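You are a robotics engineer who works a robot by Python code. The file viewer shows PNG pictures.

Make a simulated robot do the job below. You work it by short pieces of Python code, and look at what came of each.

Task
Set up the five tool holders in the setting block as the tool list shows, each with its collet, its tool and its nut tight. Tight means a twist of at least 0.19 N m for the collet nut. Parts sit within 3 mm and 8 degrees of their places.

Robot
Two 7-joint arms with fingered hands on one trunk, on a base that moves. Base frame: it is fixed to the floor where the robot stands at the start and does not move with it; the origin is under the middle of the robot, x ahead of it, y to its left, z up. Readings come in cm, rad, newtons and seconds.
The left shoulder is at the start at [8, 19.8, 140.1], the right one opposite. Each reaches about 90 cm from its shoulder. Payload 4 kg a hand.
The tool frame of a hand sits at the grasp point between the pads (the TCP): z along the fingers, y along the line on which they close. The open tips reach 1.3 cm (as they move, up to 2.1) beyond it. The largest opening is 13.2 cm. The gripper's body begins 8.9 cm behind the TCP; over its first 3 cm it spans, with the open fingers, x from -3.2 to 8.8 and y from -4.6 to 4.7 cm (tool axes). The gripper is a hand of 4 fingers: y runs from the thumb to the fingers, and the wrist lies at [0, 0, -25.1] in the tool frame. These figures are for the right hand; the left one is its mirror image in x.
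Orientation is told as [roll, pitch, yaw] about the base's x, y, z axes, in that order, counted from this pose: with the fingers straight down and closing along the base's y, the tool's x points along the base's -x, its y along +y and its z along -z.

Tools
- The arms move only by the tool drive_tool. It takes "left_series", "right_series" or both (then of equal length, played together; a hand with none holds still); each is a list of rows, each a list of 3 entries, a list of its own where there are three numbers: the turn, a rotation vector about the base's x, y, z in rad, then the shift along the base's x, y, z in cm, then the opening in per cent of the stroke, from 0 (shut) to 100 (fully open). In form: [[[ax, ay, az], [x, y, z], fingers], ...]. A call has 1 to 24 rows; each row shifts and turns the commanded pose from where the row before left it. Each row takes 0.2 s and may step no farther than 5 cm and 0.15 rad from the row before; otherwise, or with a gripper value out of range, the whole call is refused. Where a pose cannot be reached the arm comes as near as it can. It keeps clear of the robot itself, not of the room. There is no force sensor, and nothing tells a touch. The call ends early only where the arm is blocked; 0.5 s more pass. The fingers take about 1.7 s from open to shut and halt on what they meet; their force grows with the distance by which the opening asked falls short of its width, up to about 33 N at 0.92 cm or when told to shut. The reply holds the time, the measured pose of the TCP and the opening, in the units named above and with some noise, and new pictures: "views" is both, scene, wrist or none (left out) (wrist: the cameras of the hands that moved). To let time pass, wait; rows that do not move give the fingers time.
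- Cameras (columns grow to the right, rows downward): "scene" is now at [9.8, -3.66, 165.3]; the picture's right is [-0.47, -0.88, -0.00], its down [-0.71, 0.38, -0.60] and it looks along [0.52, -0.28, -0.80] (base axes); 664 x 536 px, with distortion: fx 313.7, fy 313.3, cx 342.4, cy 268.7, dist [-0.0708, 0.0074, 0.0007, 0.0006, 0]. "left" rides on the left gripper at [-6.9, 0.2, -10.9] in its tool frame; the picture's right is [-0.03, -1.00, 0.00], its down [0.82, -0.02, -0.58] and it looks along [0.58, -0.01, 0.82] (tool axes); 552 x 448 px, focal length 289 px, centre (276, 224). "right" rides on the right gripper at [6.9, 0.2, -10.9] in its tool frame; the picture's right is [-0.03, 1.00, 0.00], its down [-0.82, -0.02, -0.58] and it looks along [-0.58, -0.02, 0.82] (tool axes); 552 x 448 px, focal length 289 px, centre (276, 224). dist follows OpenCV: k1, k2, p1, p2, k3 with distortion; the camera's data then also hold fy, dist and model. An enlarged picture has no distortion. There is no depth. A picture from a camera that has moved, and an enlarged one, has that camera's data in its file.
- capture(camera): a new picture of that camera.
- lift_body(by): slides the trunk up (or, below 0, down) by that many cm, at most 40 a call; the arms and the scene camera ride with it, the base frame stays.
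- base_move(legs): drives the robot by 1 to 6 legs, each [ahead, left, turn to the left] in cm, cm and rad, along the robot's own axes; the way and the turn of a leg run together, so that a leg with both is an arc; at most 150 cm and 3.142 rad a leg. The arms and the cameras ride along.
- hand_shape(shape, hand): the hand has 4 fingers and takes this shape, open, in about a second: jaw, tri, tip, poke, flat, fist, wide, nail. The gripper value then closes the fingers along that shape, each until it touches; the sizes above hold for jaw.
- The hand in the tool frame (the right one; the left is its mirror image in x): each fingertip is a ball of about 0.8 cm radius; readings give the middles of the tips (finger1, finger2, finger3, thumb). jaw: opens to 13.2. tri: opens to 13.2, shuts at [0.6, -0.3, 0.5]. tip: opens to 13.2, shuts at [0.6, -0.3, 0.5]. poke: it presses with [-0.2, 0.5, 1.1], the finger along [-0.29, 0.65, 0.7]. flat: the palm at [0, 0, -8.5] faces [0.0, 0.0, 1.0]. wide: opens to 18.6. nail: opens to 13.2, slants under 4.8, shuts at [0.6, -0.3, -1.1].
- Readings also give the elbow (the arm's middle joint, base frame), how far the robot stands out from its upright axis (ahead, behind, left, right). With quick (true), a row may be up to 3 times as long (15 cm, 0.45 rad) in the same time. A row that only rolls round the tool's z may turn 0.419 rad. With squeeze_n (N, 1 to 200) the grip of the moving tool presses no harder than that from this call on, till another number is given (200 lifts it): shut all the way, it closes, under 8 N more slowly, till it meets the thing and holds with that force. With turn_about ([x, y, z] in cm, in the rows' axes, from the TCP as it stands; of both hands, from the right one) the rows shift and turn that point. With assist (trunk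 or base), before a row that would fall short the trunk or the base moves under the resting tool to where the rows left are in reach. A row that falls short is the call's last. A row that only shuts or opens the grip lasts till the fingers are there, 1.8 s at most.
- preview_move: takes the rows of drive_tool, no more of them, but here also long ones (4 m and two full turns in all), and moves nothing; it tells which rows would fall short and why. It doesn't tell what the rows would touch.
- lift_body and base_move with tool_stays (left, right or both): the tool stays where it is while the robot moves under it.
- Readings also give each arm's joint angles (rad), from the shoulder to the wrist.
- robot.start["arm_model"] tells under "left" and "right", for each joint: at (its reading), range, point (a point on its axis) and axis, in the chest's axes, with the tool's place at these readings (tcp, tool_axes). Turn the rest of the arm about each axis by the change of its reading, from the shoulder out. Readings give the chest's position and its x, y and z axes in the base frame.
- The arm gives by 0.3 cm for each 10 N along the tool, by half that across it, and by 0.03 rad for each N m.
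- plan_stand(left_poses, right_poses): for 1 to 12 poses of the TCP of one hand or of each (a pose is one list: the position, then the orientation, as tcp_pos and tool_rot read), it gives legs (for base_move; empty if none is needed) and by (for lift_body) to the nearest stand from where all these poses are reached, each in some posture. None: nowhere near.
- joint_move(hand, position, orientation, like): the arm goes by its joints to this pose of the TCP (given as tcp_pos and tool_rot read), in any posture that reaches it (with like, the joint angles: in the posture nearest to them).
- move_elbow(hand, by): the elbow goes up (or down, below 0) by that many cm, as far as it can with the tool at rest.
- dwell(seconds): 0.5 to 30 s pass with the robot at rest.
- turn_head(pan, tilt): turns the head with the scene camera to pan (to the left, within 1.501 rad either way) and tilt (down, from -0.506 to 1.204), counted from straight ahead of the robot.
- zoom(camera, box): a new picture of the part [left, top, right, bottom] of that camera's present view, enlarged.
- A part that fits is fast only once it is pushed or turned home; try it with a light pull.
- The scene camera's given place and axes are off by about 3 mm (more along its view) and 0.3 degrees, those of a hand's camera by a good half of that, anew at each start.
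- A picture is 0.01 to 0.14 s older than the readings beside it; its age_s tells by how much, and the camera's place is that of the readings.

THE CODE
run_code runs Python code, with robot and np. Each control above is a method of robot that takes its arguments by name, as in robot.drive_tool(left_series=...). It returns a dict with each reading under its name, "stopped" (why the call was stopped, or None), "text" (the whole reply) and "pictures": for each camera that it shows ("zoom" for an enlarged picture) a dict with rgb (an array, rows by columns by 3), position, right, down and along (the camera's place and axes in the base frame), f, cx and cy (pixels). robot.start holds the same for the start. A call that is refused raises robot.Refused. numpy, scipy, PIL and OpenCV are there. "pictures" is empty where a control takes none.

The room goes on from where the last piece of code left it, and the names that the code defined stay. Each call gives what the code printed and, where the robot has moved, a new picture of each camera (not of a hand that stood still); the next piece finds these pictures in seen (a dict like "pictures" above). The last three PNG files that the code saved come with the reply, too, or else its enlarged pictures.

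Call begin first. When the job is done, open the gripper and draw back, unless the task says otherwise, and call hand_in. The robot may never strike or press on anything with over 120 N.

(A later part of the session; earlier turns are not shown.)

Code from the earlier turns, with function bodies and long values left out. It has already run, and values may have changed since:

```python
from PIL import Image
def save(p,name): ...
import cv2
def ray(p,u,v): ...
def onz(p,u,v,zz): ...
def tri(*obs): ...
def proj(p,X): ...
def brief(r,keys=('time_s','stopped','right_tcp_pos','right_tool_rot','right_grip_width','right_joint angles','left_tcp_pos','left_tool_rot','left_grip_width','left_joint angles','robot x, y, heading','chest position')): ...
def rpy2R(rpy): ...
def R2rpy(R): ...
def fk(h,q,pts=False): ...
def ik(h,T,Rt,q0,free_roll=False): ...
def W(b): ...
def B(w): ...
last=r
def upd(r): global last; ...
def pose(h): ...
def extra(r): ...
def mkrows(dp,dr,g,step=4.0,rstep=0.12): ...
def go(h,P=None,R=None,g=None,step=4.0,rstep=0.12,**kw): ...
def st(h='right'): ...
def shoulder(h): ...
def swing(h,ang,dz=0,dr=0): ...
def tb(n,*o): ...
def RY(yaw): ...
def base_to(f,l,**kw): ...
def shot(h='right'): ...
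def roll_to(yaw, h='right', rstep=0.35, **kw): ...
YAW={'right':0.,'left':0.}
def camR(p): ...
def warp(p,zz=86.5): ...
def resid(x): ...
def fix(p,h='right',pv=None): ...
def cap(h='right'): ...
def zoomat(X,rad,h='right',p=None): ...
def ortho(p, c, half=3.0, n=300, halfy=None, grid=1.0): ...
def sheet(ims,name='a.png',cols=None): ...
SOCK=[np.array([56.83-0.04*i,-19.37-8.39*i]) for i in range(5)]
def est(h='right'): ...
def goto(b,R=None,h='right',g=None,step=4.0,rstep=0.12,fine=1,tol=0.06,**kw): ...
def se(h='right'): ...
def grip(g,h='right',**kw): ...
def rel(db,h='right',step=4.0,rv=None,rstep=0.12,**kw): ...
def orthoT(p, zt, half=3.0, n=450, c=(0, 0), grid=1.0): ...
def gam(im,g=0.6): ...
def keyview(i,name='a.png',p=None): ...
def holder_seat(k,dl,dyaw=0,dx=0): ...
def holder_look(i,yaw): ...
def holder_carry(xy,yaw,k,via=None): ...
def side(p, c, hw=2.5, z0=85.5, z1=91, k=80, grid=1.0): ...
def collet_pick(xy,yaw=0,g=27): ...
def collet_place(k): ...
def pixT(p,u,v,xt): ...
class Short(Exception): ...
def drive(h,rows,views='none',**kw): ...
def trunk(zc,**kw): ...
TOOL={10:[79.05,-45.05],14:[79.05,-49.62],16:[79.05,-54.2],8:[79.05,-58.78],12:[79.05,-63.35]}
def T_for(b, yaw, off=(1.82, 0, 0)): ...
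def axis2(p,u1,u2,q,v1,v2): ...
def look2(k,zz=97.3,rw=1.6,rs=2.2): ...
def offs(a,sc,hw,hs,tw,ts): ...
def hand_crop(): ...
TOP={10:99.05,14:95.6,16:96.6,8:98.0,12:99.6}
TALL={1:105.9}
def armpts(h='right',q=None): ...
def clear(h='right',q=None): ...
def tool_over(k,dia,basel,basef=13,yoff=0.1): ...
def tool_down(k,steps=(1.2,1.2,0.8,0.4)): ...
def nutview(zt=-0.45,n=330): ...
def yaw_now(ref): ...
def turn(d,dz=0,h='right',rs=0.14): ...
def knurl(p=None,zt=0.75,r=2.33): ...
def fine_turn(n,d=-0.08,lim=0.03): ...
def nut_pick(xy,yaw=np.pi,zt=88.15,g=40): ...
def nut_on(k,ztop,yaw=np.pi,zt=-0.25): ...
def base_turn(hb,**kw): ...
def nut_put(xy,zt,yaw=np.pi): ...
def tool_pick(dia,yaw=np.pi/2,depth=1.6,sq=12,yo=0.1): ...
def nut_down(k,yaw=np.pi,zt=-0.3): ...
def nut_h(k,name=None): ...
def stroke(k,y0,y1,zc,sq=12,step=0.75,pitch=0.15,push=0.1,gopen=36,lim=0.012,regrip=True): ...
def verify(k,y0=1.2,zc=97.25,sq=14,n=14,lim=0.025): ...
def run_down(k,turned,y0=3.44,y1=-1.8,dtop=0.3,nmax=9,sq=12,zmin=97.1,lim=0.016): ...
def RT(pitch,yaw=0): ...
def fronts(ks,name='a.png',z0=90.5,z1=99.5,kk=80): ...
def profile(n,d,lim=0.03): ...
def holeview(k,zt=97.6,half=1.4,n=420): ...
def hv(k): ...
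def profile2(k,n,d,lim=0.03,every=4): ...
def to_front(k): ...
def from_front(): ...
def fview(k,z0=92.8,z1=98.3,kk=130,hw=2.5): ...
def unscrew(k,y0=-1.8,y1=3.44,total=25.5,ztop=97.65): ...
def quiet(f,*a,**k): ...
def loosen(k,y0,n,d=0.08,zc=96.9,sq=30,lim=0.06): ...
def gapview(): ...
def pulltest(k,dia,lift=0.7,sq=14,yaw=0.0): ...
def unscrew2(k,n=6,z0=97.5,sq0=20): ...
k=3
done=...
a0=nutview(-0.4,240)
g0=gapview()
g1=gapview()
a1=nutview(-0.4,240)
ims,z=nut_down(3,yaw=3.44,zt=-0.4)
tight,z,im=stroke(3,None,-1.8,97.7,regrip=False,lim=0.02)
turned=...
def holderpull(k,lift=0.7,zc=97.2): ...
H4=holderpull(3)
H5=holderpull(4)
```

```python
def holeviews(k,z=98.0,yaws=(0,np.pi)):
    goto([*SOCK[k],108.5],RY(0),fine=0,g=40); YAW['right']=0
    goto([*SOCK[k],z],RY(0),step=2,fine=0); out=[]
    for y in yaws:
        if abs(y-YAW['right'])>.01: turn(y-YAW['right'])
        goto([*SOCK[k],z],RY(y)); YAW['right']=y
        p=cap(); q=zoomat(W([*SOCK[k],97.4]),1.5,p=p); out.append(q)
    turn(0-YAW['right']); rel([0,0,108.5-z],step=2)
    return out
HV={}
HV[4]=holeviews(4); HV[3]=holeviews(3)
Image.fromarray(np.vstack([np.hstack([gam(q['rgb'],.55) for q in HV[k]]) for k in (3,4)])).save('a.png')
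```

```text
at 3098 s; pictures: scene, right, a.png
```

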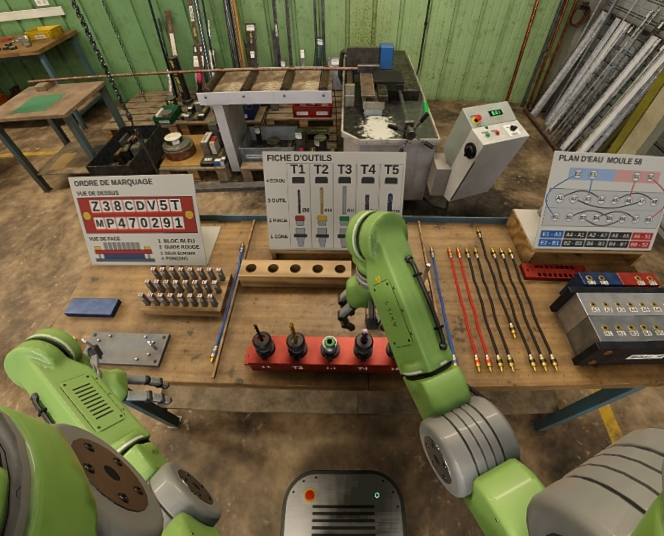

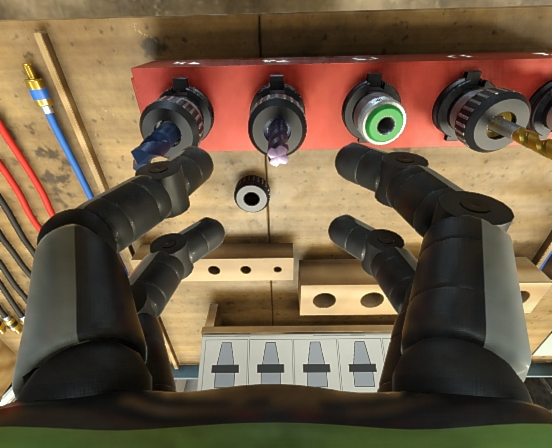

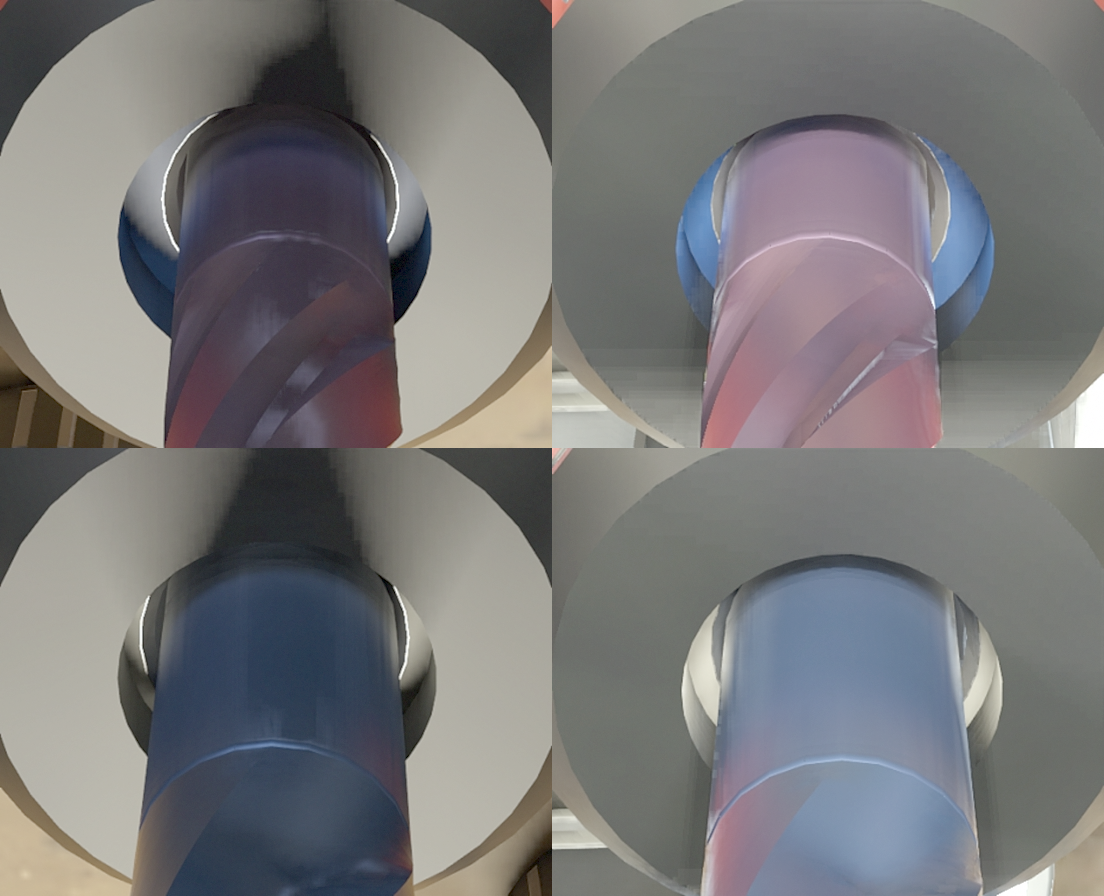

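```python
to_front(4)
FR={}
def front2(k):
    base_to(2.5,SOCK[k][1]+9)
    goto([46,SOCK[k][1],93.6],RT(0.8),fine=0); p=cap(); q=zoomat(W([*SOCK[k],95.2]),3.4,p=p); FR[k]=q; print(B(p['position']))
    return gam(side(q,SOCK[k],2.7,92,98.2,110),.65)
ims=[front2(k) for k in (4,3)]
sheet(ims)
```

```text
base [  2.707 -43.575   0.   ] 0.009000000000000008 143.41
base [  2.84  -44.038   0.   ] 0.010000000000000009 142.82
[ 33.342 -52.794  96.299]
base [  2.371 -35.458   0.   ] 0.009000000000000008 142.92
[ 33.239 -44.588  96.339]
at 3109 s; pictures: scene, right, left, a.png
```

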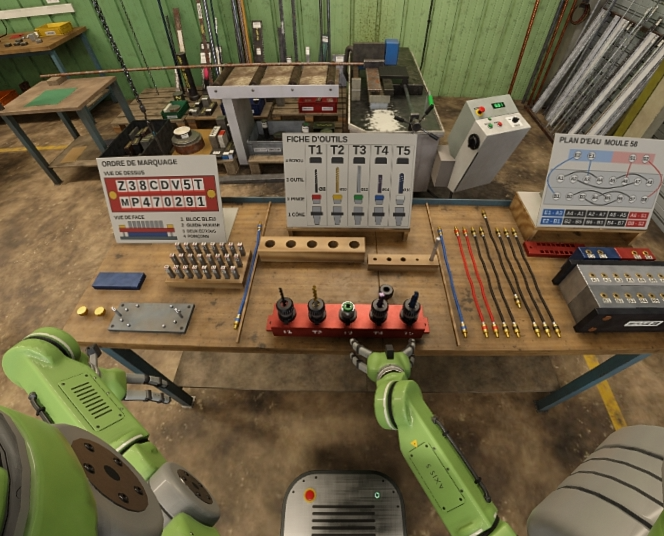

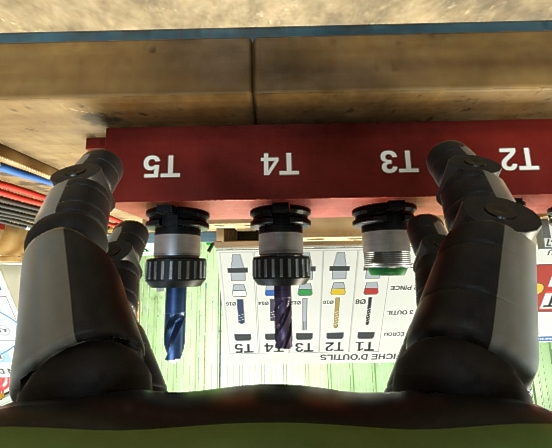

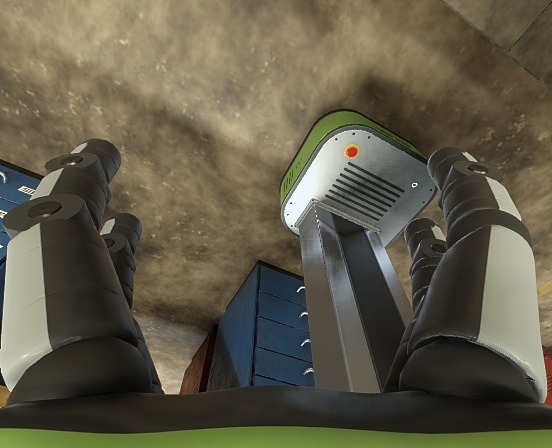

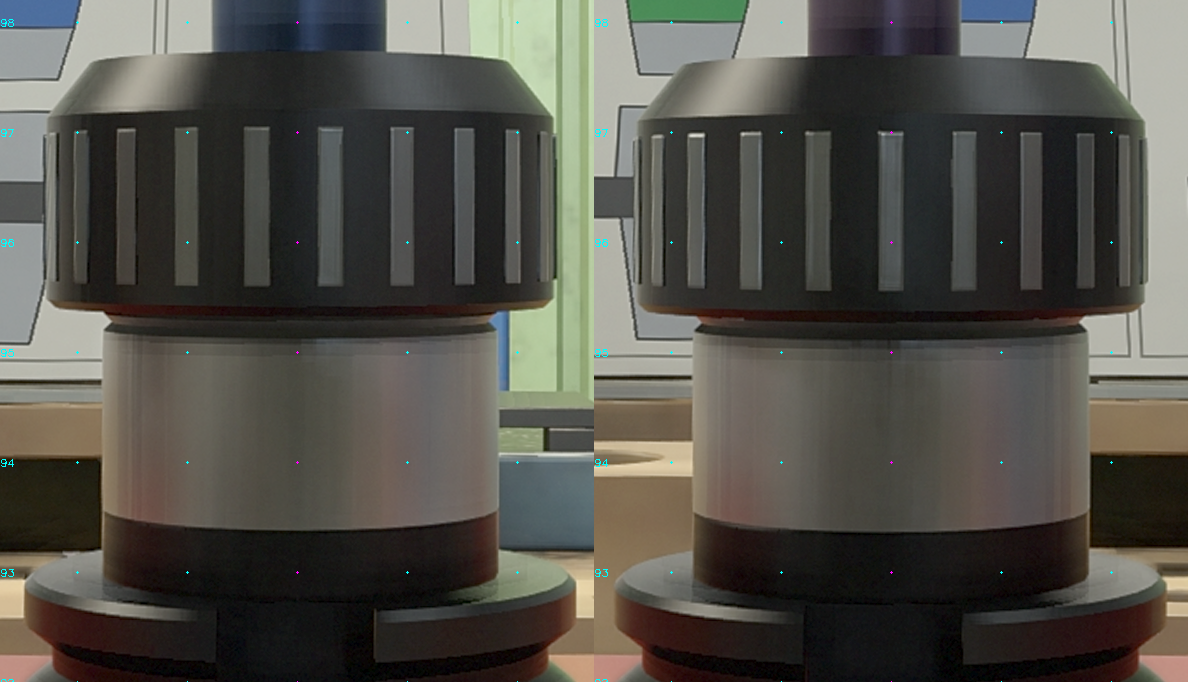

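```python
from_front(); base_to(12.5,-40.5)
goto([*SOCK[3],108.5],RY(0),fine=0,g=36); goto([*SOCK[3],99],RY(0),fine=0,step=2); YAW['right']=0
def tighten(k,y0,n,d=-0.08,zc=96.9,sq=33,lim=0.055):
    quiet(grip,38); turn(y0-YAW['right']); goto([*SOCK[k],zc],RY(y0)); YAW['right']=y0
    drive('right',[[[0,0,0],[0,0,0],0]],squeeze_n=sq)
    t,YAW['right'],_=yaw_now(YAW['right'])
    profile(n,d,lim=lim); t,_,_=est(); print(B(t),last['right_grip_width'])
tighten(3,1.6,11,d=-0.2,sq=20)
for i in range(4): tighten(3,0.3,6)
sheet([nutview(-0.6,240)])
```

```text
base [ 12.108 -40.304   0.   ] 0.008000000000000007 142.85

[(1.4, -0.004, -0.01), (1.2, -0.003, -0.01), (1.0, -0.002, -0.002), (0.8, -0.003, 0.007), (0.6, -0.003, 0.006), (0.4, 0.005, 0.013), (0.2, 0.003, 0.032), (0.0, 0.007, 0.045), (-0.2, 0.007, 0.049), (-0.4, 0.012, 0.069), (-0.6, 0.01, 0.1)]
[ 56.675 -44.538  96.71 ] 2.78

[(0.22, 0.012, 0.051), (0.14, 0.02, 0.075), (0.06, 0.024, 0.084), (-0.02, 0.018, 0.095), (-0.1, 0.023, 0.102), (-0.18, 0.029, 0.105)]
[ 56.636 -44.46   96.714] 2.75

[(0.22, 0.013, 0.054), (0.14, 0.025, 0.074), (0.06, 0.034, 0.079), (-0.02, 0.031, 0.082), (-0.1, 0.032, 0.081), (-0.18, 0.036, 0.084)]
[ 56.588 -44.502  96.871] 2.71

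[(0.22, 0.016, 0.05), (0.14, 0.031, 0.078), (0.06, 0.033, 0.078), (-0.02, 0.035, 0.077), (-0.1, 0.039, 0.08), (-0.18, 0.039, 0.088)]
[ 56.673 -44.436  96.929] 2.81

[(0.23, 0.02, 0.045), (0.15, 0.035, 0.11), (0.07, 0.027, 0.209), (-0.01, 0.037, 0.285), (-0.09, 0.046, 0.197), (-0.17, 0.02, 0.184)]
[ 57.017 -44.787  96.961] 2.85
at 3175 s; pictures: scene, right, left, a.png
```

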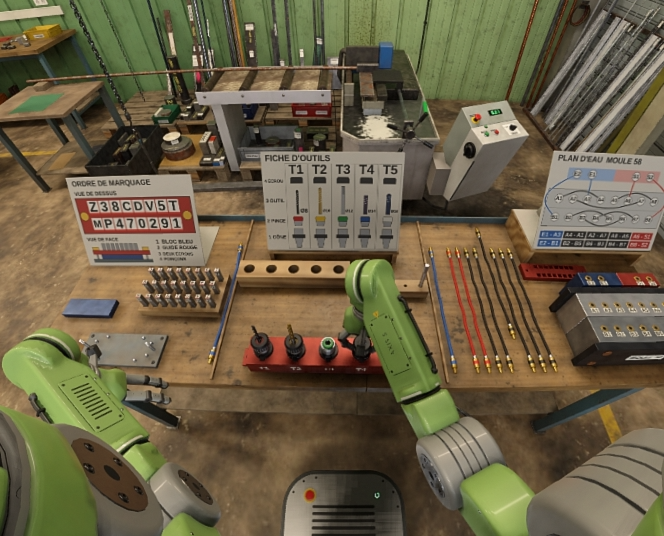

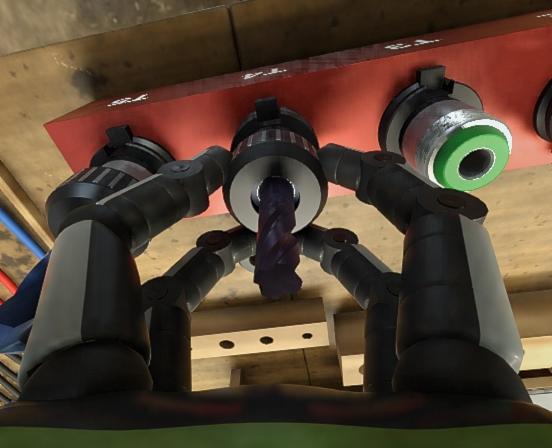

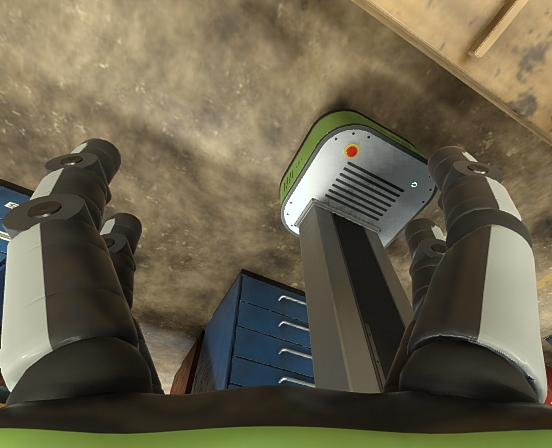

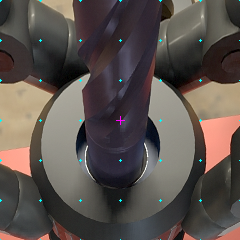

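```python
grip(40); goto([*SOCK[3],97.0],None,fine=0)
for i in range(3): loosen(3,-0.6,6,sq=33)
```

```text
grip 5.4 [[1.84, 3.5, 0.44], [-1.81, 3.53, 0.43], [-1.88, -3.41, 0.65], [1.93, -3.57, 0.6]]
grip 4.91 [[1.83, 3.15, 0.47], [-1.76, 3.19, 0.45], [-1.71, -3.21, 0.54], [1.94, -3.19, 0.52]]
knurl abs 0.227 0.078 [ 56.746 -44.503  96.956] 3.02
[(-0.52, -0.003, -0.034), (-0.44, -0.019, -0.083), (-0.36, -0.028, -0.136), (-0.28, -0.037, -0.179), (-0.2, -0.038, -0.182), (-0.12, -0.034, -0.191)]
[ 57.049 -44.389  96.768] 2.67
grip 5.12 [[1.74, 3.3, 0.46], [-1.81, 3.45, 0.44], [-1.79, -3.29, 0.48], [1.9, -3.33, 0.63]]
knurl abs 0.125 0.225 [ 56.67  -44.711  96.657] 2.78
[(-0.52, -0.005, -0.042), (-0.44, -0.018, -0.07), (-0.36, -0.031, -0.102), (-0.28, -0.035, -0.1), (-0.2, -0.028, -0.105), (-0.12, -0.026, -0.111)]
[ 56.839 -44.625  96.781] 2.66
grip 4.97 [[1.78, 3.28, 0.49], [-1.77, 3.33, 0.52], [-1.71, -3.29, 0.66], [1.92, -3.32, 0.59]]
knurl abs 0.206 0.052 [ 56.717 -44.614  96.855] 2.91
[(-0.52, -0.005, -0.061), (-0.44, -0.018, -0.1), (-0.36, -0.024, -0.119), (-0.28, -0.022, -0.122), (-0.2, -0.022, -0.123), (-0.12, -0.017, -0.126)]
[ 56.903 -44.487  96.698] 2.72
at 3206 s; pictures: scene, right, 6482_zoom.png, 6486_zoom.png, 6490_zoom.png
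```

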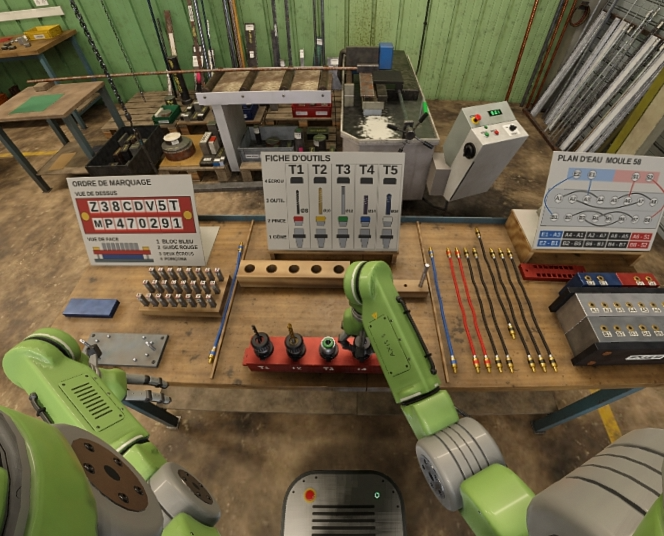

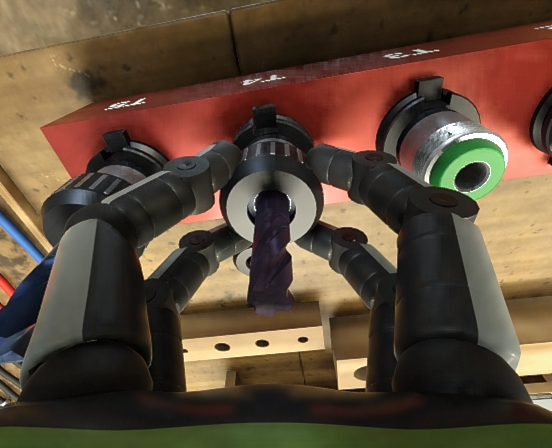

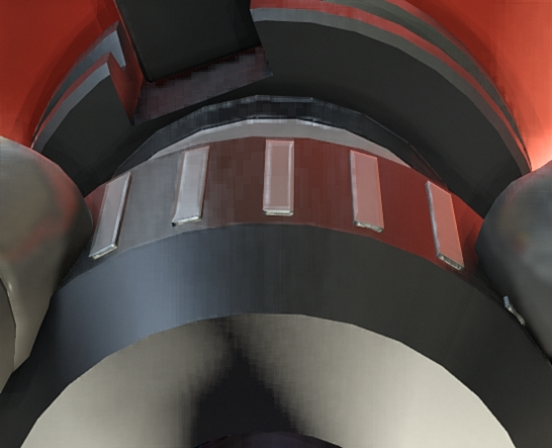

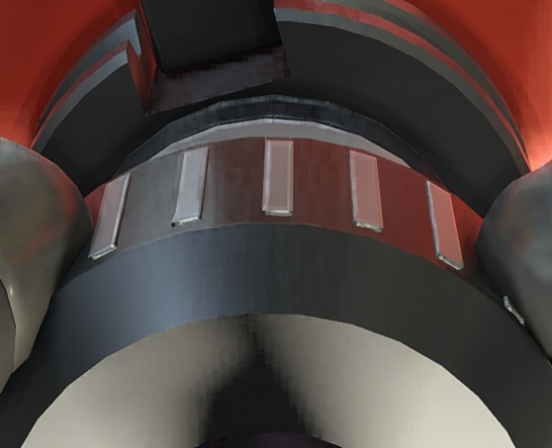

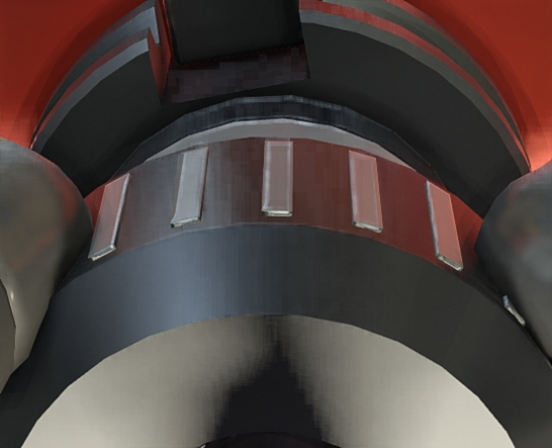

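```python
quiet(grip,36); turn(-1.8-YAW['right']); goto([*SOCK[3],97.0],RY(-1.8)); YAW['right']=-1.8
drive('right',[[[0,0,0],[0,0,0],0]],squeeze_n=20)
turn(5.24,5.24*0.024); cnt=28.6-5.3
tight,z,im=stroke(3,3.44,0.0,97.2,step=0.25,lim=0.016,push=0.05); cnt+=3.44-YAW['right']; print(cnt,tight)
sheet([im])
```

```text
grip 4.87 [[1.81, 3.13, 0.52], [-1.75, 3.32, 0.51], [-1.73, -3.21, 0.42], [1.83, -3.17, 0.44]]
[(3.19, 0.0, 0.014, 97.2), (2.94, -0.0, 0.022, 97.05), (2.69, -0.001, 0.024, 97.14), (2.44, 0.003, 0.024, 97.1), (2.19, -0.001, 0.015, 97.18), (1.94, -0.002, 0.013, 97.11), (1.69, 0.003, 0.014, 97.13), (1.44, 0.004, 0.013, 97.07), (1.19, -0.003, 0.007, 97.1), (0.94, 0.003, 0.007, 97.07), (0.69, -0.003, 0.003, 97.09), (0.44, 0.002, 0.011, 97.12), (0.19, 0.003, 0.016, 97.23), (0.0, 0.005, 0.003, 97.07)] 2.69
26.740000000000002 False
at 3240 s; pictures: scene, right, a.png
```

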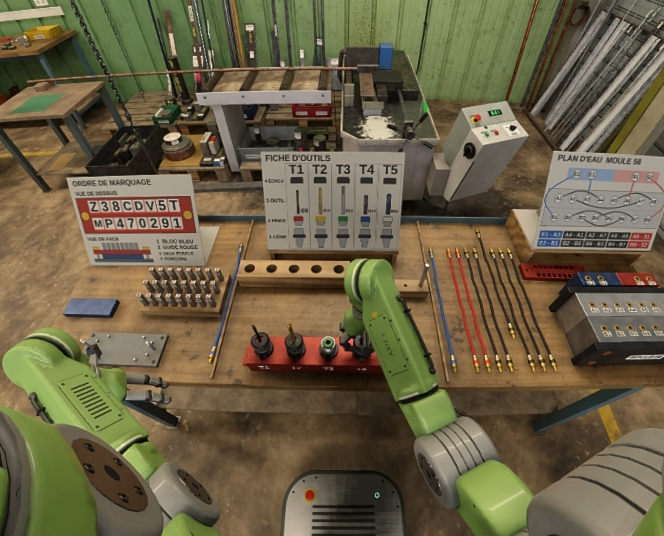

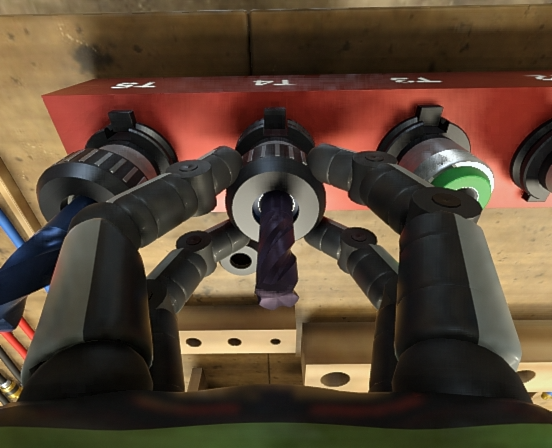

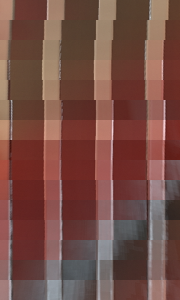

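```python
k=3
turn(3.44,3.44*0.024); cnt-=3.44
for i in range(4):
    quiet(grip,36); turn(-1.8-YAW['right']); goto([*SOCK[k],98.2-cnt*0.024-0.4],RY(-1.8)); YAW['right']=-1.8
    drive('right',[[[0,0,0],[0,0,0],0]],squeeze_n=12)
    turn(5.24,5.24*0.024); cnt-=5.24; t,y,R=yaw_now(YAW['right']); print(round(cnt,1),B(t),round(y-YAW['right'],3))
quiet(grip,36); turn(-1.8-YAW['right']); goto([*SOCK[k],97.7],RY(-1.8)); YAW['right']=-1.8
drive('right',[[[0,0,0],[0,0,0],0]],squeeze_n=12)
ims=[gapview()]; t,_,_=est(); print(B(t))
rel([0,0,0.6],step=0.1); ims.append(gapview()); t,_,_=est(); print(B(t))
for i in range(10):
    turn(0.524,0.524*0.024); cnt-=0.524; t,y,R=yaw_now(YAW['right']); print(round(cnt,1),B(t),round(y-YAW['right'],3)); ims.append(gapview())
Image.fromarray(cv2.resize(np.hstack([np.vstack(ims[:6]),np.vstack(ims[6:])]),None,fx=1.5,fy=1.5)).save('a.png')
```

```text
18.1 [ 56.772 -44.587  97.3  ] 0.001

12.8 [ 56.793 -44.458  97.379] 0.003

7.6 [ 56.638 -44.632  97.42 ] -0.002

2.3 [ 56.699 -44.566  97.596] -0.002

[ 56.799 -44.558  97.652]
[ 56.842 -44.61   98.142]
1.8 [ 56.748 -44.503  98.099] 0.002
1.3 [ 56.637 -44.487  98.051] 0.004
0.8 [ 56.767 -44.563  98.058] 0.002
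0.2 [ 56.746 -44.624  98.105] 0.007
-0.3 [ 56.744 -44.558  98.437] 0.006
-0.8 [ 56.879 -44.5    98.359] 0.008
-1.3 [ 56.955 -44.591  98.42 ] 0.001
-1.9 [ 56.865 -44.656  98.396] 0.004
-2.4 [ 56.893 -44.576  98.318] 0.005
-2.9 [ 56.869 -44.606  98.311] 0.006
at 3356 s; pictures: scene, right, a.png
```

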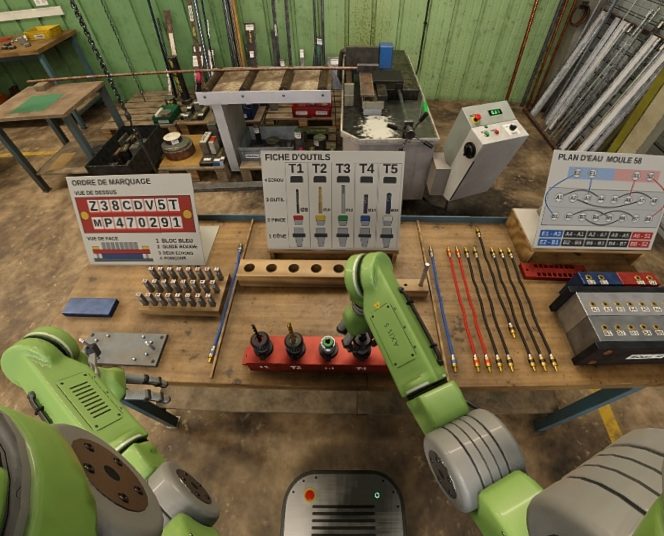

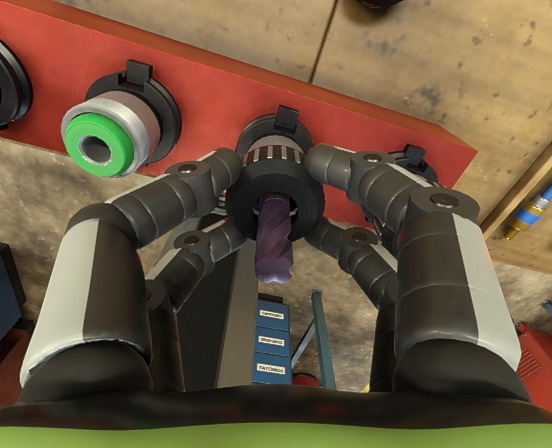

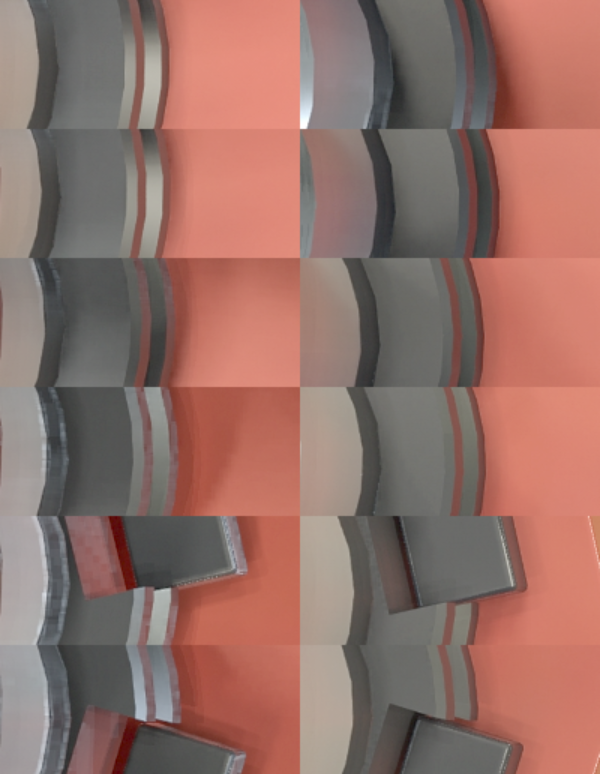

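```python
goto([*SOCK[3],99.3],RY(3.44),step=0.4); YAW['right']=3.44
ims,z=nut_down(3,yaw=3.44,zt=-0.4)
sheet(ims,'b.png')
tight,z,im=stroke(3,None,-1.8,97.7,regrip=False,lim=0.02)
turned=3.44-YAW['right']; print(turned)
if not tight: turned=run_down(3,turned,dtop=0.4,nmax=4,lim=0.016)
```

```text
right t 3359.7 B [ 56.618 -44.534  98.955] rpyB [-0.006 -0.004 -2.847] w 2.82 q [-0.391, -0.473, 1.503, 0.731, 2.374, 2.197, -2.239]
0.25 [ 56.784 -44.55   98.503] lag 0.2
0.5 [ 56.666 -44.516  98.247] lag 0.2
0.75 [ 56.741 -44.622  97.931] lag 0.13
1.0 [ 56.774 -44.572  97.727] lag 0.18
1.25 [ 56.778 -44.569  97.707] lag 0.41
[(2.69, 0.002, -0.002, 97.76), (1.94, 0.009, -0.004, 97.72), (1.19, 0.001, -0.011, 97.62), (0.44, 0.0, -0.016, 97.63), (-0.31, 0.006, -0.015, 97.6), (-1.06, 0.005, -0.008, 97.64), (-1.8, 0.006, -0.006, 97.64)] 2.84
5.24
grip 4.75 [[1.79, 3.12, 0.47], [-1.86, 3.18, 0.58], [-1.84, -3.2, 0.53], [1.75, -3.22, 0.46]]
[(2.69, -0.001, 0.014, 97.55), (1.94, -0.003, 0.003, 97.56), (1.19, -0.003, 0.005, 97.51), (0.44, -0.003, 0.016, 97.58), (-0.31, -0.006, 0.029, 97.49), (-1.06, -0.001, 0.028, 97.41), (-1.8, -0.003, 0.021, 97.58)] 2.69
turned 10.5
grip 4.79 [[1.85, 3.15, 0.49], [-1.67, 3.26, 0.53], [-1.84, -3.24, 0.53], [1.88, -3.16, 0.5]]
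[(2.69, 0.005, 0.023, 97.49), (1.94, 0.004, 0.025, 97.58), (1.19, 0.005, 0.015, 97.54), (0.44, 0.008, 0.027, 97.44), (-0.31, 0.003, 0.027, 97.49), (-1.06, 0.002, 0.042, 97.44), (-1.8, 0.0, 0.066, 97.38)] 2.73
turned 15.7
grip 4.88 [[1.82, 3.08, 0.5], [-1.71, 3.24, 0.55], [-1.75, -3.18, 0.51], [1.83, -3.18, 0.54]]
[(2.69, -0.006, -0.005, 97.36), (1.94, -0.006, -0.008, 97.49), (1.19, -0.005, -0.008, 97.45), (0.44, -0.002, 0.005, 97.42), (-0.31, -0.008, 0.029, 97.39), (-1.06, 0.001, 0.037, 97.33), (-1.8, -0.002, 0.028, 97.37)] 2.82
turned 21.0
grip 4.81 [[1.87, 3.14, 0.46], [-1.87, 3.22, 0.54], [-1.76, -3.19, 0.52], [1.94, -3.03, 0.47]]
[(2.69, -0.003, 0.009, 97.24), (1.94, -0.003, -0.002, 97.25), (1.19, -0.004, -0.004, 97.19), (0.44, -0.003, 0.013, 97.23), (-0.2, -0.004, 0.026, 97.27)] 2.82
[(-0.35, 0.005, -0.008, 97.32), (-0.5, 0.009, 0.008, 97.22), (-0.65, 0.006, 0.002, 97.32), (-0.8, 0.01, 0.004, 97.31), (-0.95, 0.004, 0.015, 97.29), (-1.1, 0.025, -0.115, 97.23)] 2.79
turned 25.5
at 3477 s; pictures: scene, right, b.png, a.png
```

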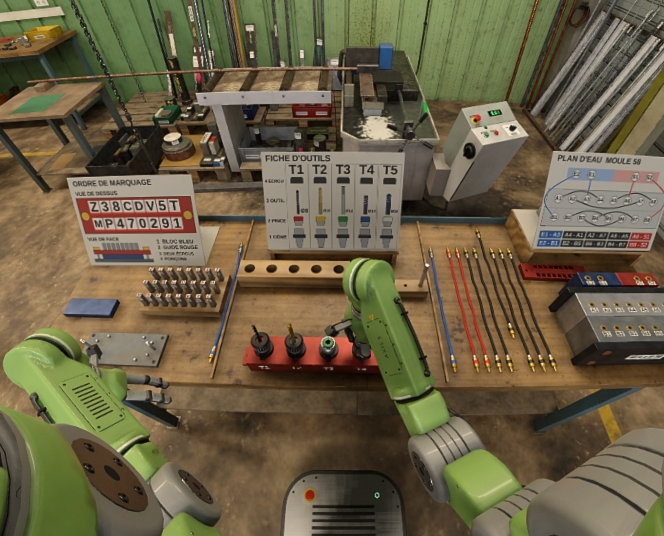

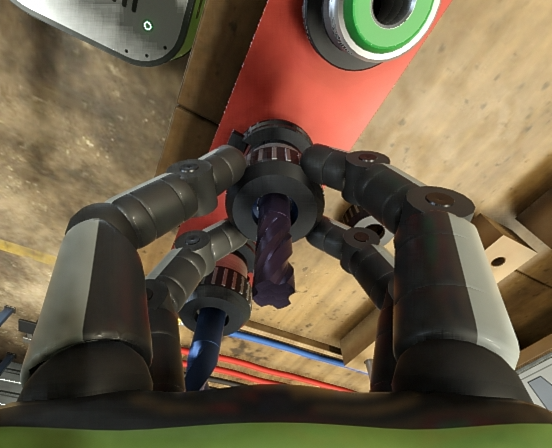

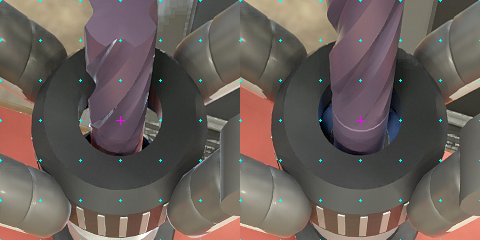

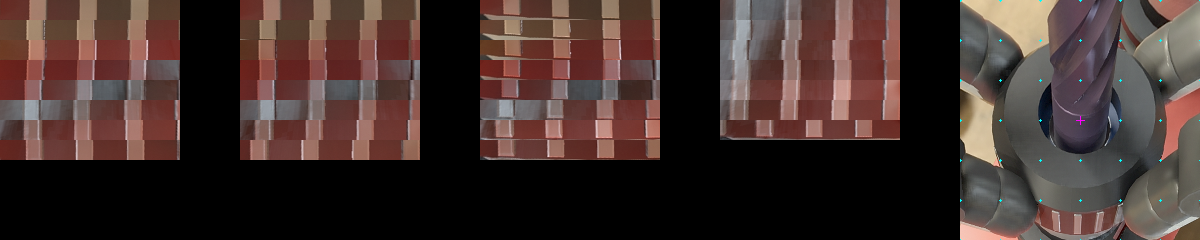

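```python
verify(3,y0=1.2,zc=97.2,sq=16,n=10,lim=0.022)
turn(0-YAW['right']); rel([0,0,11.5],step=2)
base_to(12.5,-48.5)
goto([*SOCK[4],108.5],RY(0),fine=0,g=36); goto([*SOCK[4],99],RY(0),fine=0,step=2); YAW['right']=0; print(clear())
loosen(4,-1.8,8,d=0.05,zc=97.15,sq=16)
```

```text
grip 4.72 [[1.84, 3.21, 0.66], [-1.81, 3.19, 0.52], [-1.75, -3.17, 0.48], [1.79, -3.21, 0.43]]
spring back 0.018
1.14 lag 0.003 slip 0.066 [ 56.7   -44.597  97.207] -0.075 2.75
1.08 lag 0.02 slip 0.111 [ 56.654 -44.52   97.241] -0.035 2.76
1.02 lag 0.025 slip 0.148 [ 56.758 -44.681  97.224] 0.021 2.75
grip 4.83 [[1.82, 3.14, 0.49], [-1.79, 3.26, 0.45], [-1.79, -3.21, 0.54], [1.9, -3.19, 0.53]]
spring back 0.031 0.026
base [ 12.648 -48.365   0.   ] 0.009000000000000008 143.36
({2: 31.2, 4: 23.4, 5: 20.5, 1: 38.8}, array([ 28.9, -64.6, 118.3]))
grip 4.94 [[1.8, 3.33, 0.49], [-1.89, 3.23, 0.5], [-1.81, -3.35, 0.46], [1.91, -3.26, 0.47]]
knurl abs 0.069 0.122 [ 56.728 -52.887  97.092] 2.88
[(-1.76, 0.0, -0.022), (-1.71, -0.011, -0.046), (-1.66, -0.001, -0.017), (-1.61, 0.001, -0.017), (-1.56, 0.0, -0.018), (-1.51, -0.001, -0.019), (-1.46, -0.004, -0.019), (-1.41, 0.001, -0.021)]
[ 56.759 -52.87   97.161] 2.73
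at 3509 s; pictures: scene, right, left, b.png
```

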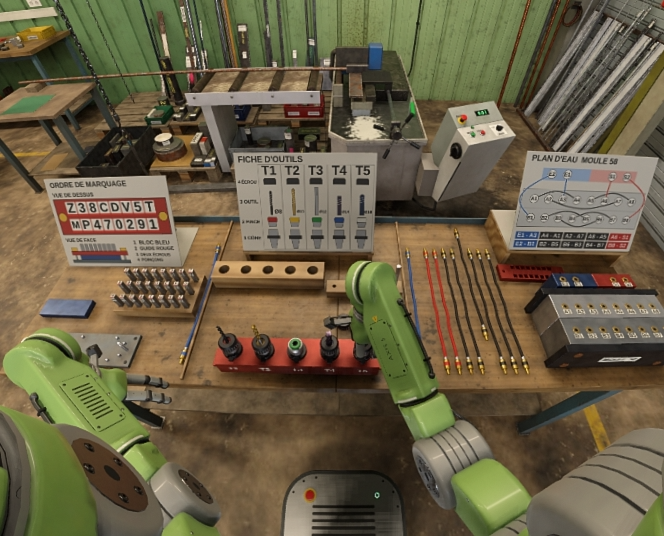

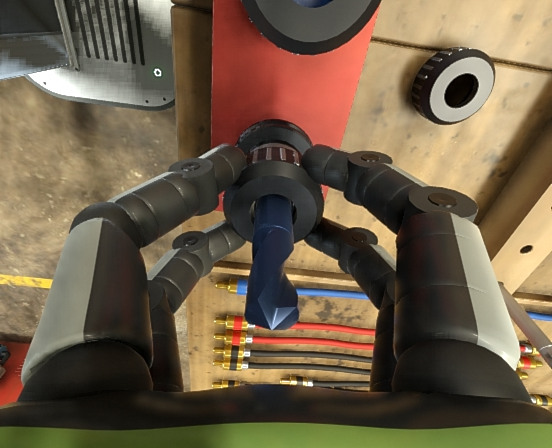

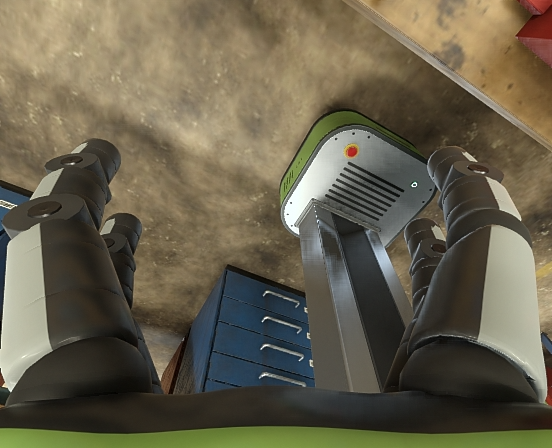

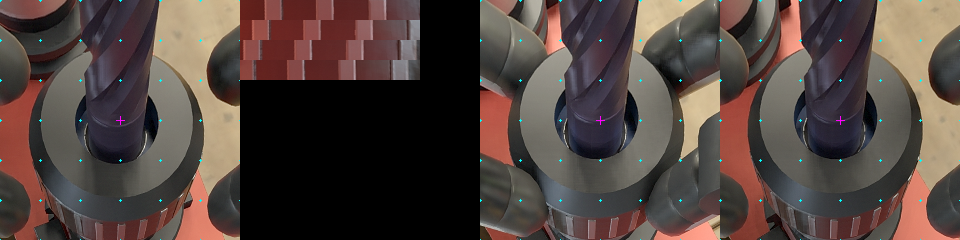

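```python
k=4; cnt=25.2-0.35
d=3.44-YAW['right']; turn(d,d*0.024); cnt-=d
for i in range(2):
    quiet(grip,36); turn(-1.8-YAW['right']); goto([*SOCK[k],98.2-cnt*0.024-0.4],RY(-1.8)); YAW['right']=-1.8
    drive('right',[[[0,0,0],[0,0,0],0]],squeeze_n=12)
    turn(5.24,5.24*0.024); cnt-=5.24
print(cnt)
turned=run_down(4,cnt,y0=3.3,dtop=0.4,nmax=4,lim=0.016)
```

```text
9.524165935736686
grip 4.86 [[1.77, 3.03, 0.58], [-1.74, 3.19, 0.51], [-1.89, -3.34, 0.49], [1.91, -3.2, 0.52]]
[(2.55, -0.005, 0.03, 97.47), (1.8, -0.002, 0.027, 97.37), (1.05, -0.002, 0.031, 97.48), (0.3, -0.007, 0.055, 97.33), (-0.45, -0.001, 0.056, 97.32), (-1.2, -0.002, 0.063, 97.42), (-1.8, -0.001, 0.062, 97.44)] 2.89
turned 14.6
grip 4.82 [[1.8, 3.08, 0.51], [-1.8, 3.22, 0.53], [-1.8, -3.19, 0.51], [1.9, -3.23, 0.58]]
[(2.55, 0.001, 0.012, 97.37), (1.8, -0.003, 0.024, 97.36), (1.05, 0.002, 0.027, 97.43), (0.3, 0.001, 0.035, 97.39), (-0.45, 0.002, 0.049, 97.38), (-1.2, 0.002, 0.06, 97.41), (-1.8, 0.002, 0.06, 97.35)] 2.91
turned 19.7
grip 4.64 [[1.82, 3.05, 0.57], [-1.72, 3.17, 0.53], [-1.79, -3.23, 0.49], [1.78, -3.09, 0.46]]
[(2.55, 0.001, 0.015, 97.22), (1.8, -0.0, 0.01, 97.22), (1.05, 0.002, 0.007, 97.22), (0.3, 0.004, 0.009, 97.26), (-0.45, -0.002, 0.02, 97.18), (-1.2, -0.002, 0.02, 97.26), (-1.58, 0.0, 0.023, 97.19)] 2.71
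[(-1.73, -0.001, -0.002, 97.17), (-1.8, 0.004, 0.001, 97.21)] 2.7
turned 24.8
grip 4.82 [[1.74, 3.13, 0.49], [-1.84, 3.08, 0.5], [-1.82, -3.17, 0.52], [1.88, -3.19, 0.5]]
[] 2.87
[(3.15, 0.001, 0.019, 97.18), (3.0, 0.001, 0.013, 97.21), (2.85, -0.003, 0.012, 97.2), (2.7, 0.002, 0.012, 97.12), (2.55, 0.001, 0.012, 97.22), (2.4, -0.0, 0.009, 97.18), (2.25, 0.005, 0.015, 97.33), (2.1, -0.001, 0.013, 97.16), (1.95, -0.001, 0.014, 97.19), (1.8, -0.005, 0.014, 97.17), (1.65, 0.0, 0.013, 97.14), (1.5, 0.005, 0.018, 97.25), (1.35, 0.003, 0.018, 97.15), (1.2, 0.005, 0.034, 97.24), (1.05, 0.0, 0.036, 97.16), (0.9, -0.0, 0.042, 97.13), (0.75, -0.0, 0.048, 97.12), (0.6, -0.0, 0.057, 97.17), (0.45, 0.003, 0.062, 97.15), (0.3, 0.006, 0.076, 97.12), (0.15, 0.006, 0.09, 97.11), (-0.0, 0.01, 0.101, 97.2), (-0.15, 0.013, 0.103, 97.17), (-0.3, 0.017, 0.113, 97.11)] 2.79
turned 28.4
at 3661 s; pictures: scene, right, a.png
```

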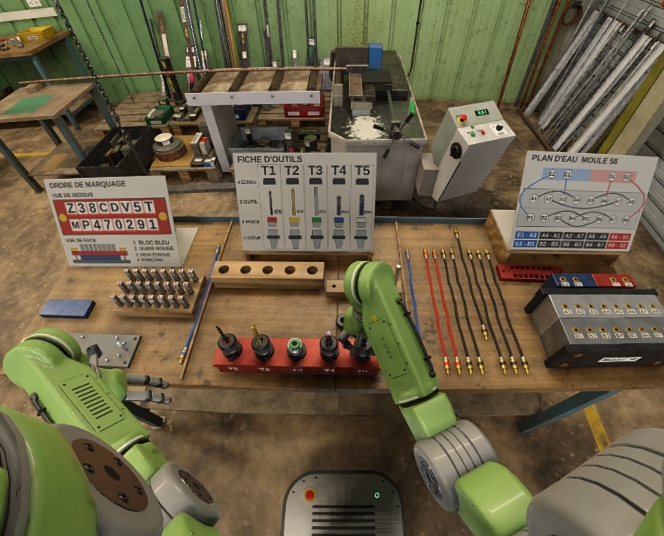

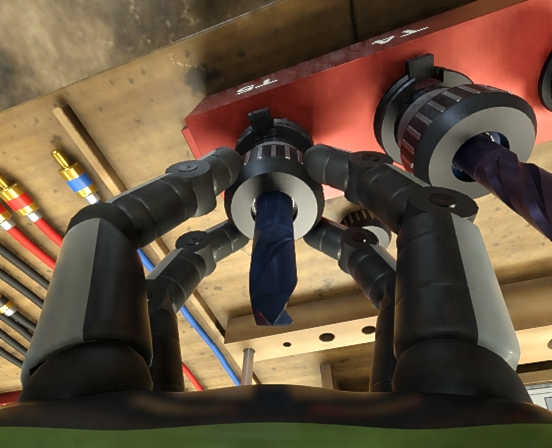

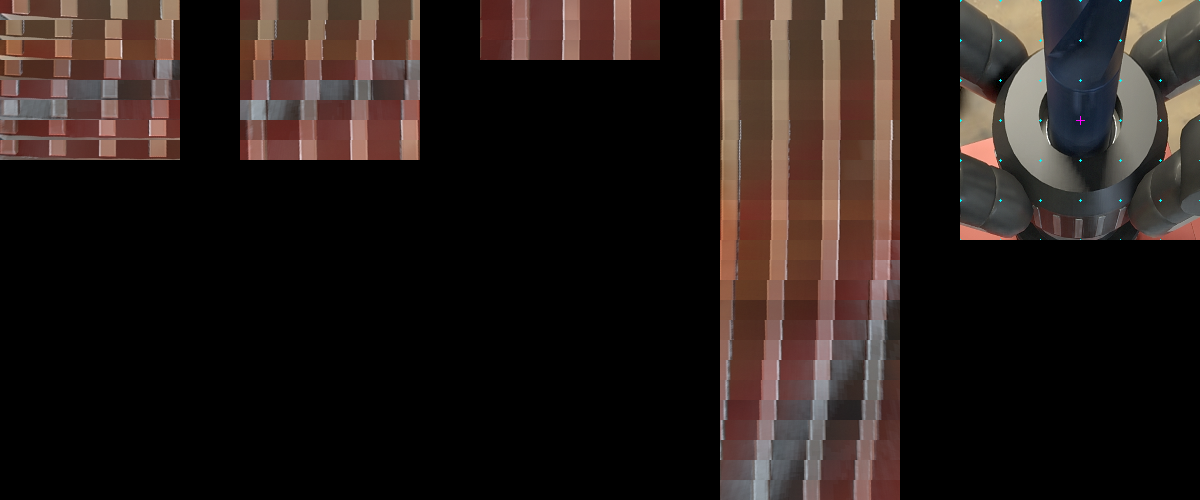

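```python
def creep(k,cnt,cmax=26.0,d=0.12,rs=0.015,lim=0.016):
    _,YAW['right'],_=yaw_now(YAW['right']); kp,im=knurl(); sl=0; log=[]; tight=False
    while cnt<cmax and YAW['right']>-1.75:
        turn(-d,-d*0.024,rs=rs); cnt+=d; t,y,R=yaw_now(YAW['right']); kn,im=knurl(); ds=(kn-kp+np.pi/24)%(np.pi/12)-np.pi/24; sl+=ds; kp=kn
        log.append((round(cnt,2),round(float(y-YAW['right']),3),round(sl,3),round(float(t[2]),2)))
        if y-YAW['right']>lim or abs(ds)>0.05: tight=True; break
    print(log,tight); return tight,cnt
def regrip(k,y,zc,sq=12):
    quiet(grip,36); turn(y-YAW['right']); goto([*SOCK[k],zc],RY(y)); YAW['right']=y
    drive('right',[[[0,0,0],[0,0,0],0]],squeeze_n=sq)
k=4; cnt=28.3
regrip(k,-1.8,97.1,18); turn(4.6,4.6*0.024); cnt-=4.55
regrip(k,2.2,97.2); rel([0,0,-0.05]); turn(-0.7,-0.7*0.024); cnt+=0.7
tight,cnt=creep(k,cnt)
sheet([nutview(-0.4,240)])
```

```text
[(24.57, 0.008, 0.005, 96.99), (24.69, 0.002, 0.01, 96.98), (24.81, 0.005, 0.011, 97.06), (24.93, 0.004, 0.018, 97.04), (25.05, 0.008, 0.017, 96.95), (25.17, 0.008, 0.03, 97.02), (25.29, 0.01, 0.024, 96.94), (25.41, 0.005, 0.028, 96.93), (25.53, 0.005, 0.03, 97.0), (25.65, 0.007, 0.032, 96.92), (25.77, 0.003, 0.033, 96.9), (25.89, 0.002, 0.037, 96.99), (26.01, 0.006, 0.034, 96.95)] False
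at 3706 s; pictures: scene, right, a.png
```

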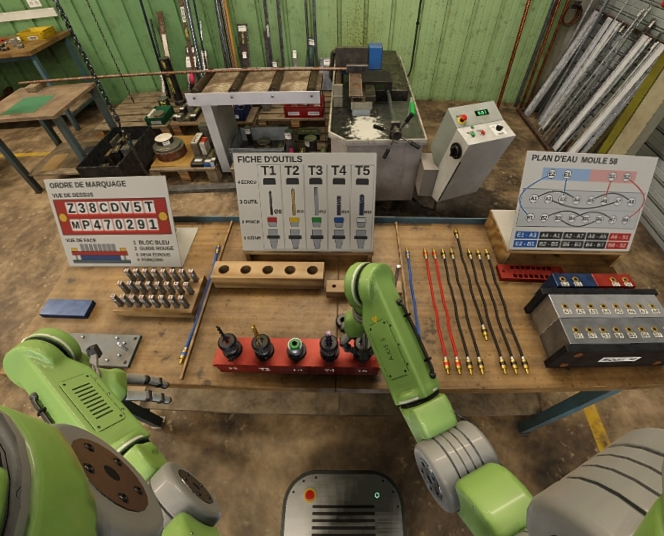

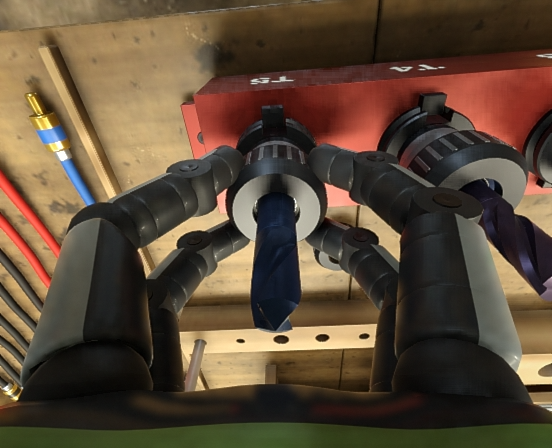

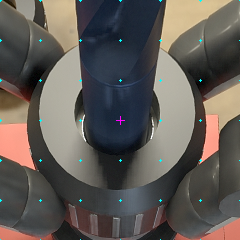

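```python
k=4
d=3.0-YAW['right']; turn(d,d*0.024); cnt-=d; print(cnt)
regrip(k,0,97.25,12); t,_,_=est(); print(B(t))
rel([0,0,0.75],step=0.15); t,_,_=est(); print(B(t)); g0=gapview()
grip(45); g1=gapview()
regrip(k,2.6,97.25); rel([0,0,-0.05]); d=24.6-cnt; turn(-d,-d*0.024); cnt+=d
tight,cnt=creep(k,cnt,d=0.15,rs=0.14)
sheet([np.vstack([g0,g1]),nutview(-0.4,240)])
```

```text
22.947106135337158

[ 56.611 -53.038  97.218]
[ 56.642 -52.998  97.984]
grip 5.88 [[1.79, 3.71, 0.52], [-1.83, 3.73, 0.54], [-1.76, -3.71, 0.54], [1.92, -3.78, 0.53]]

[(np.float64(24.75), 0.002, 0.002, 97.06), (np.float64(24.9), 0.001, 0.011, 97.18), (np.float64(25.05), -0.003, 0.007, 97.05), (np.float64(25.2), -0.001, 0.005, 97.17), (np.float64(25.35), 0.009, 0.036, 97.15), (np.float64(25.5), 0.02, -0.078, 97.19)] True
at 3739 s; pictures: scene, right, a.png
```

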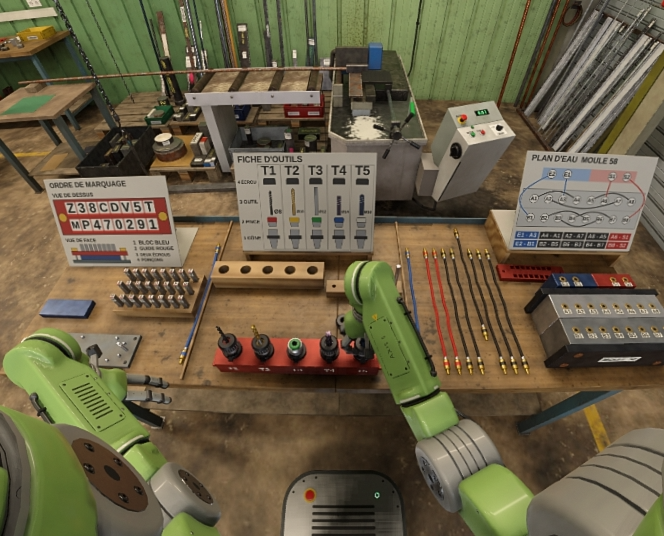

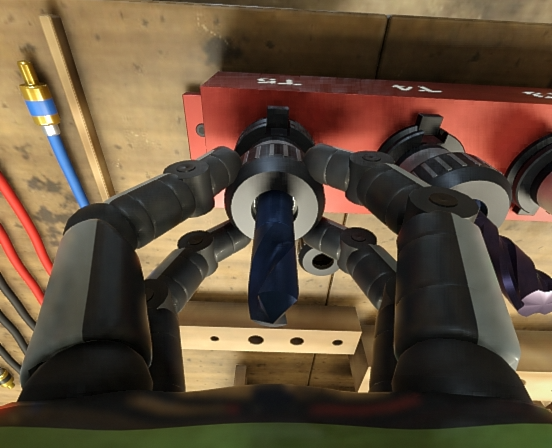

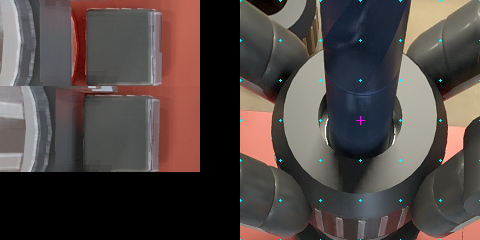

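```python
verify(4,y0=1.2,zc=97.2,sq=16,n=10,lim=0.022)
turn(0-YAW['right']); rel([0,0,11.5],step=2); se()
print(TOOL,TOP,TALL)
```

```text
grip 4.77 [[1.84, 3.18, 0.56], [-1.81, 3.22, 0.52], [-1.77, -3.15, 0.47], [1.97, -3.17, 0.52]]
spring back 0.018
1.13 lag 0.014 slip 0.047 [ 56.683 -53.012  97.21 ] -0.019 2.73
1.07 lag 0.019 slip 0.11 [ 56.641 -52.993  97.239] 0.031 2.73
1.01 lag 0.027 slip 0.167 [ 56.664 -52.906  97.25 ] 0.084 2.77
grip 4.72 [[1.78, 3.18, 0.56], [-1.84, 3.21, 0.56], [-1.8, -3.15, 0.45], [1.81, -3.1, 0.54]]
spring back 0.031 0.024
right t 3754.5 B [ 56.898 -52.85  108.826] rpyB [-0.005  0.002 -0.001] w 4.72 q [-0.396, -0.403, 1.522, 0.909, 1.941, 2.754, 0.777]
{10: [79.08, -45.1], 14: [79.05, -49.62], 16: [79.05, -54.2], 8: [79.05, -58.78], 12: [79.05, -63.35]} {10: 99.05, 14: 95.6, 16: 96.6, 8: 98.0, 12: 99.6} {1: 105.9, 3: 102.4, 4: 103.4, 0: 104.8}
at 3754 s; pictures: scene, right, b.png
```

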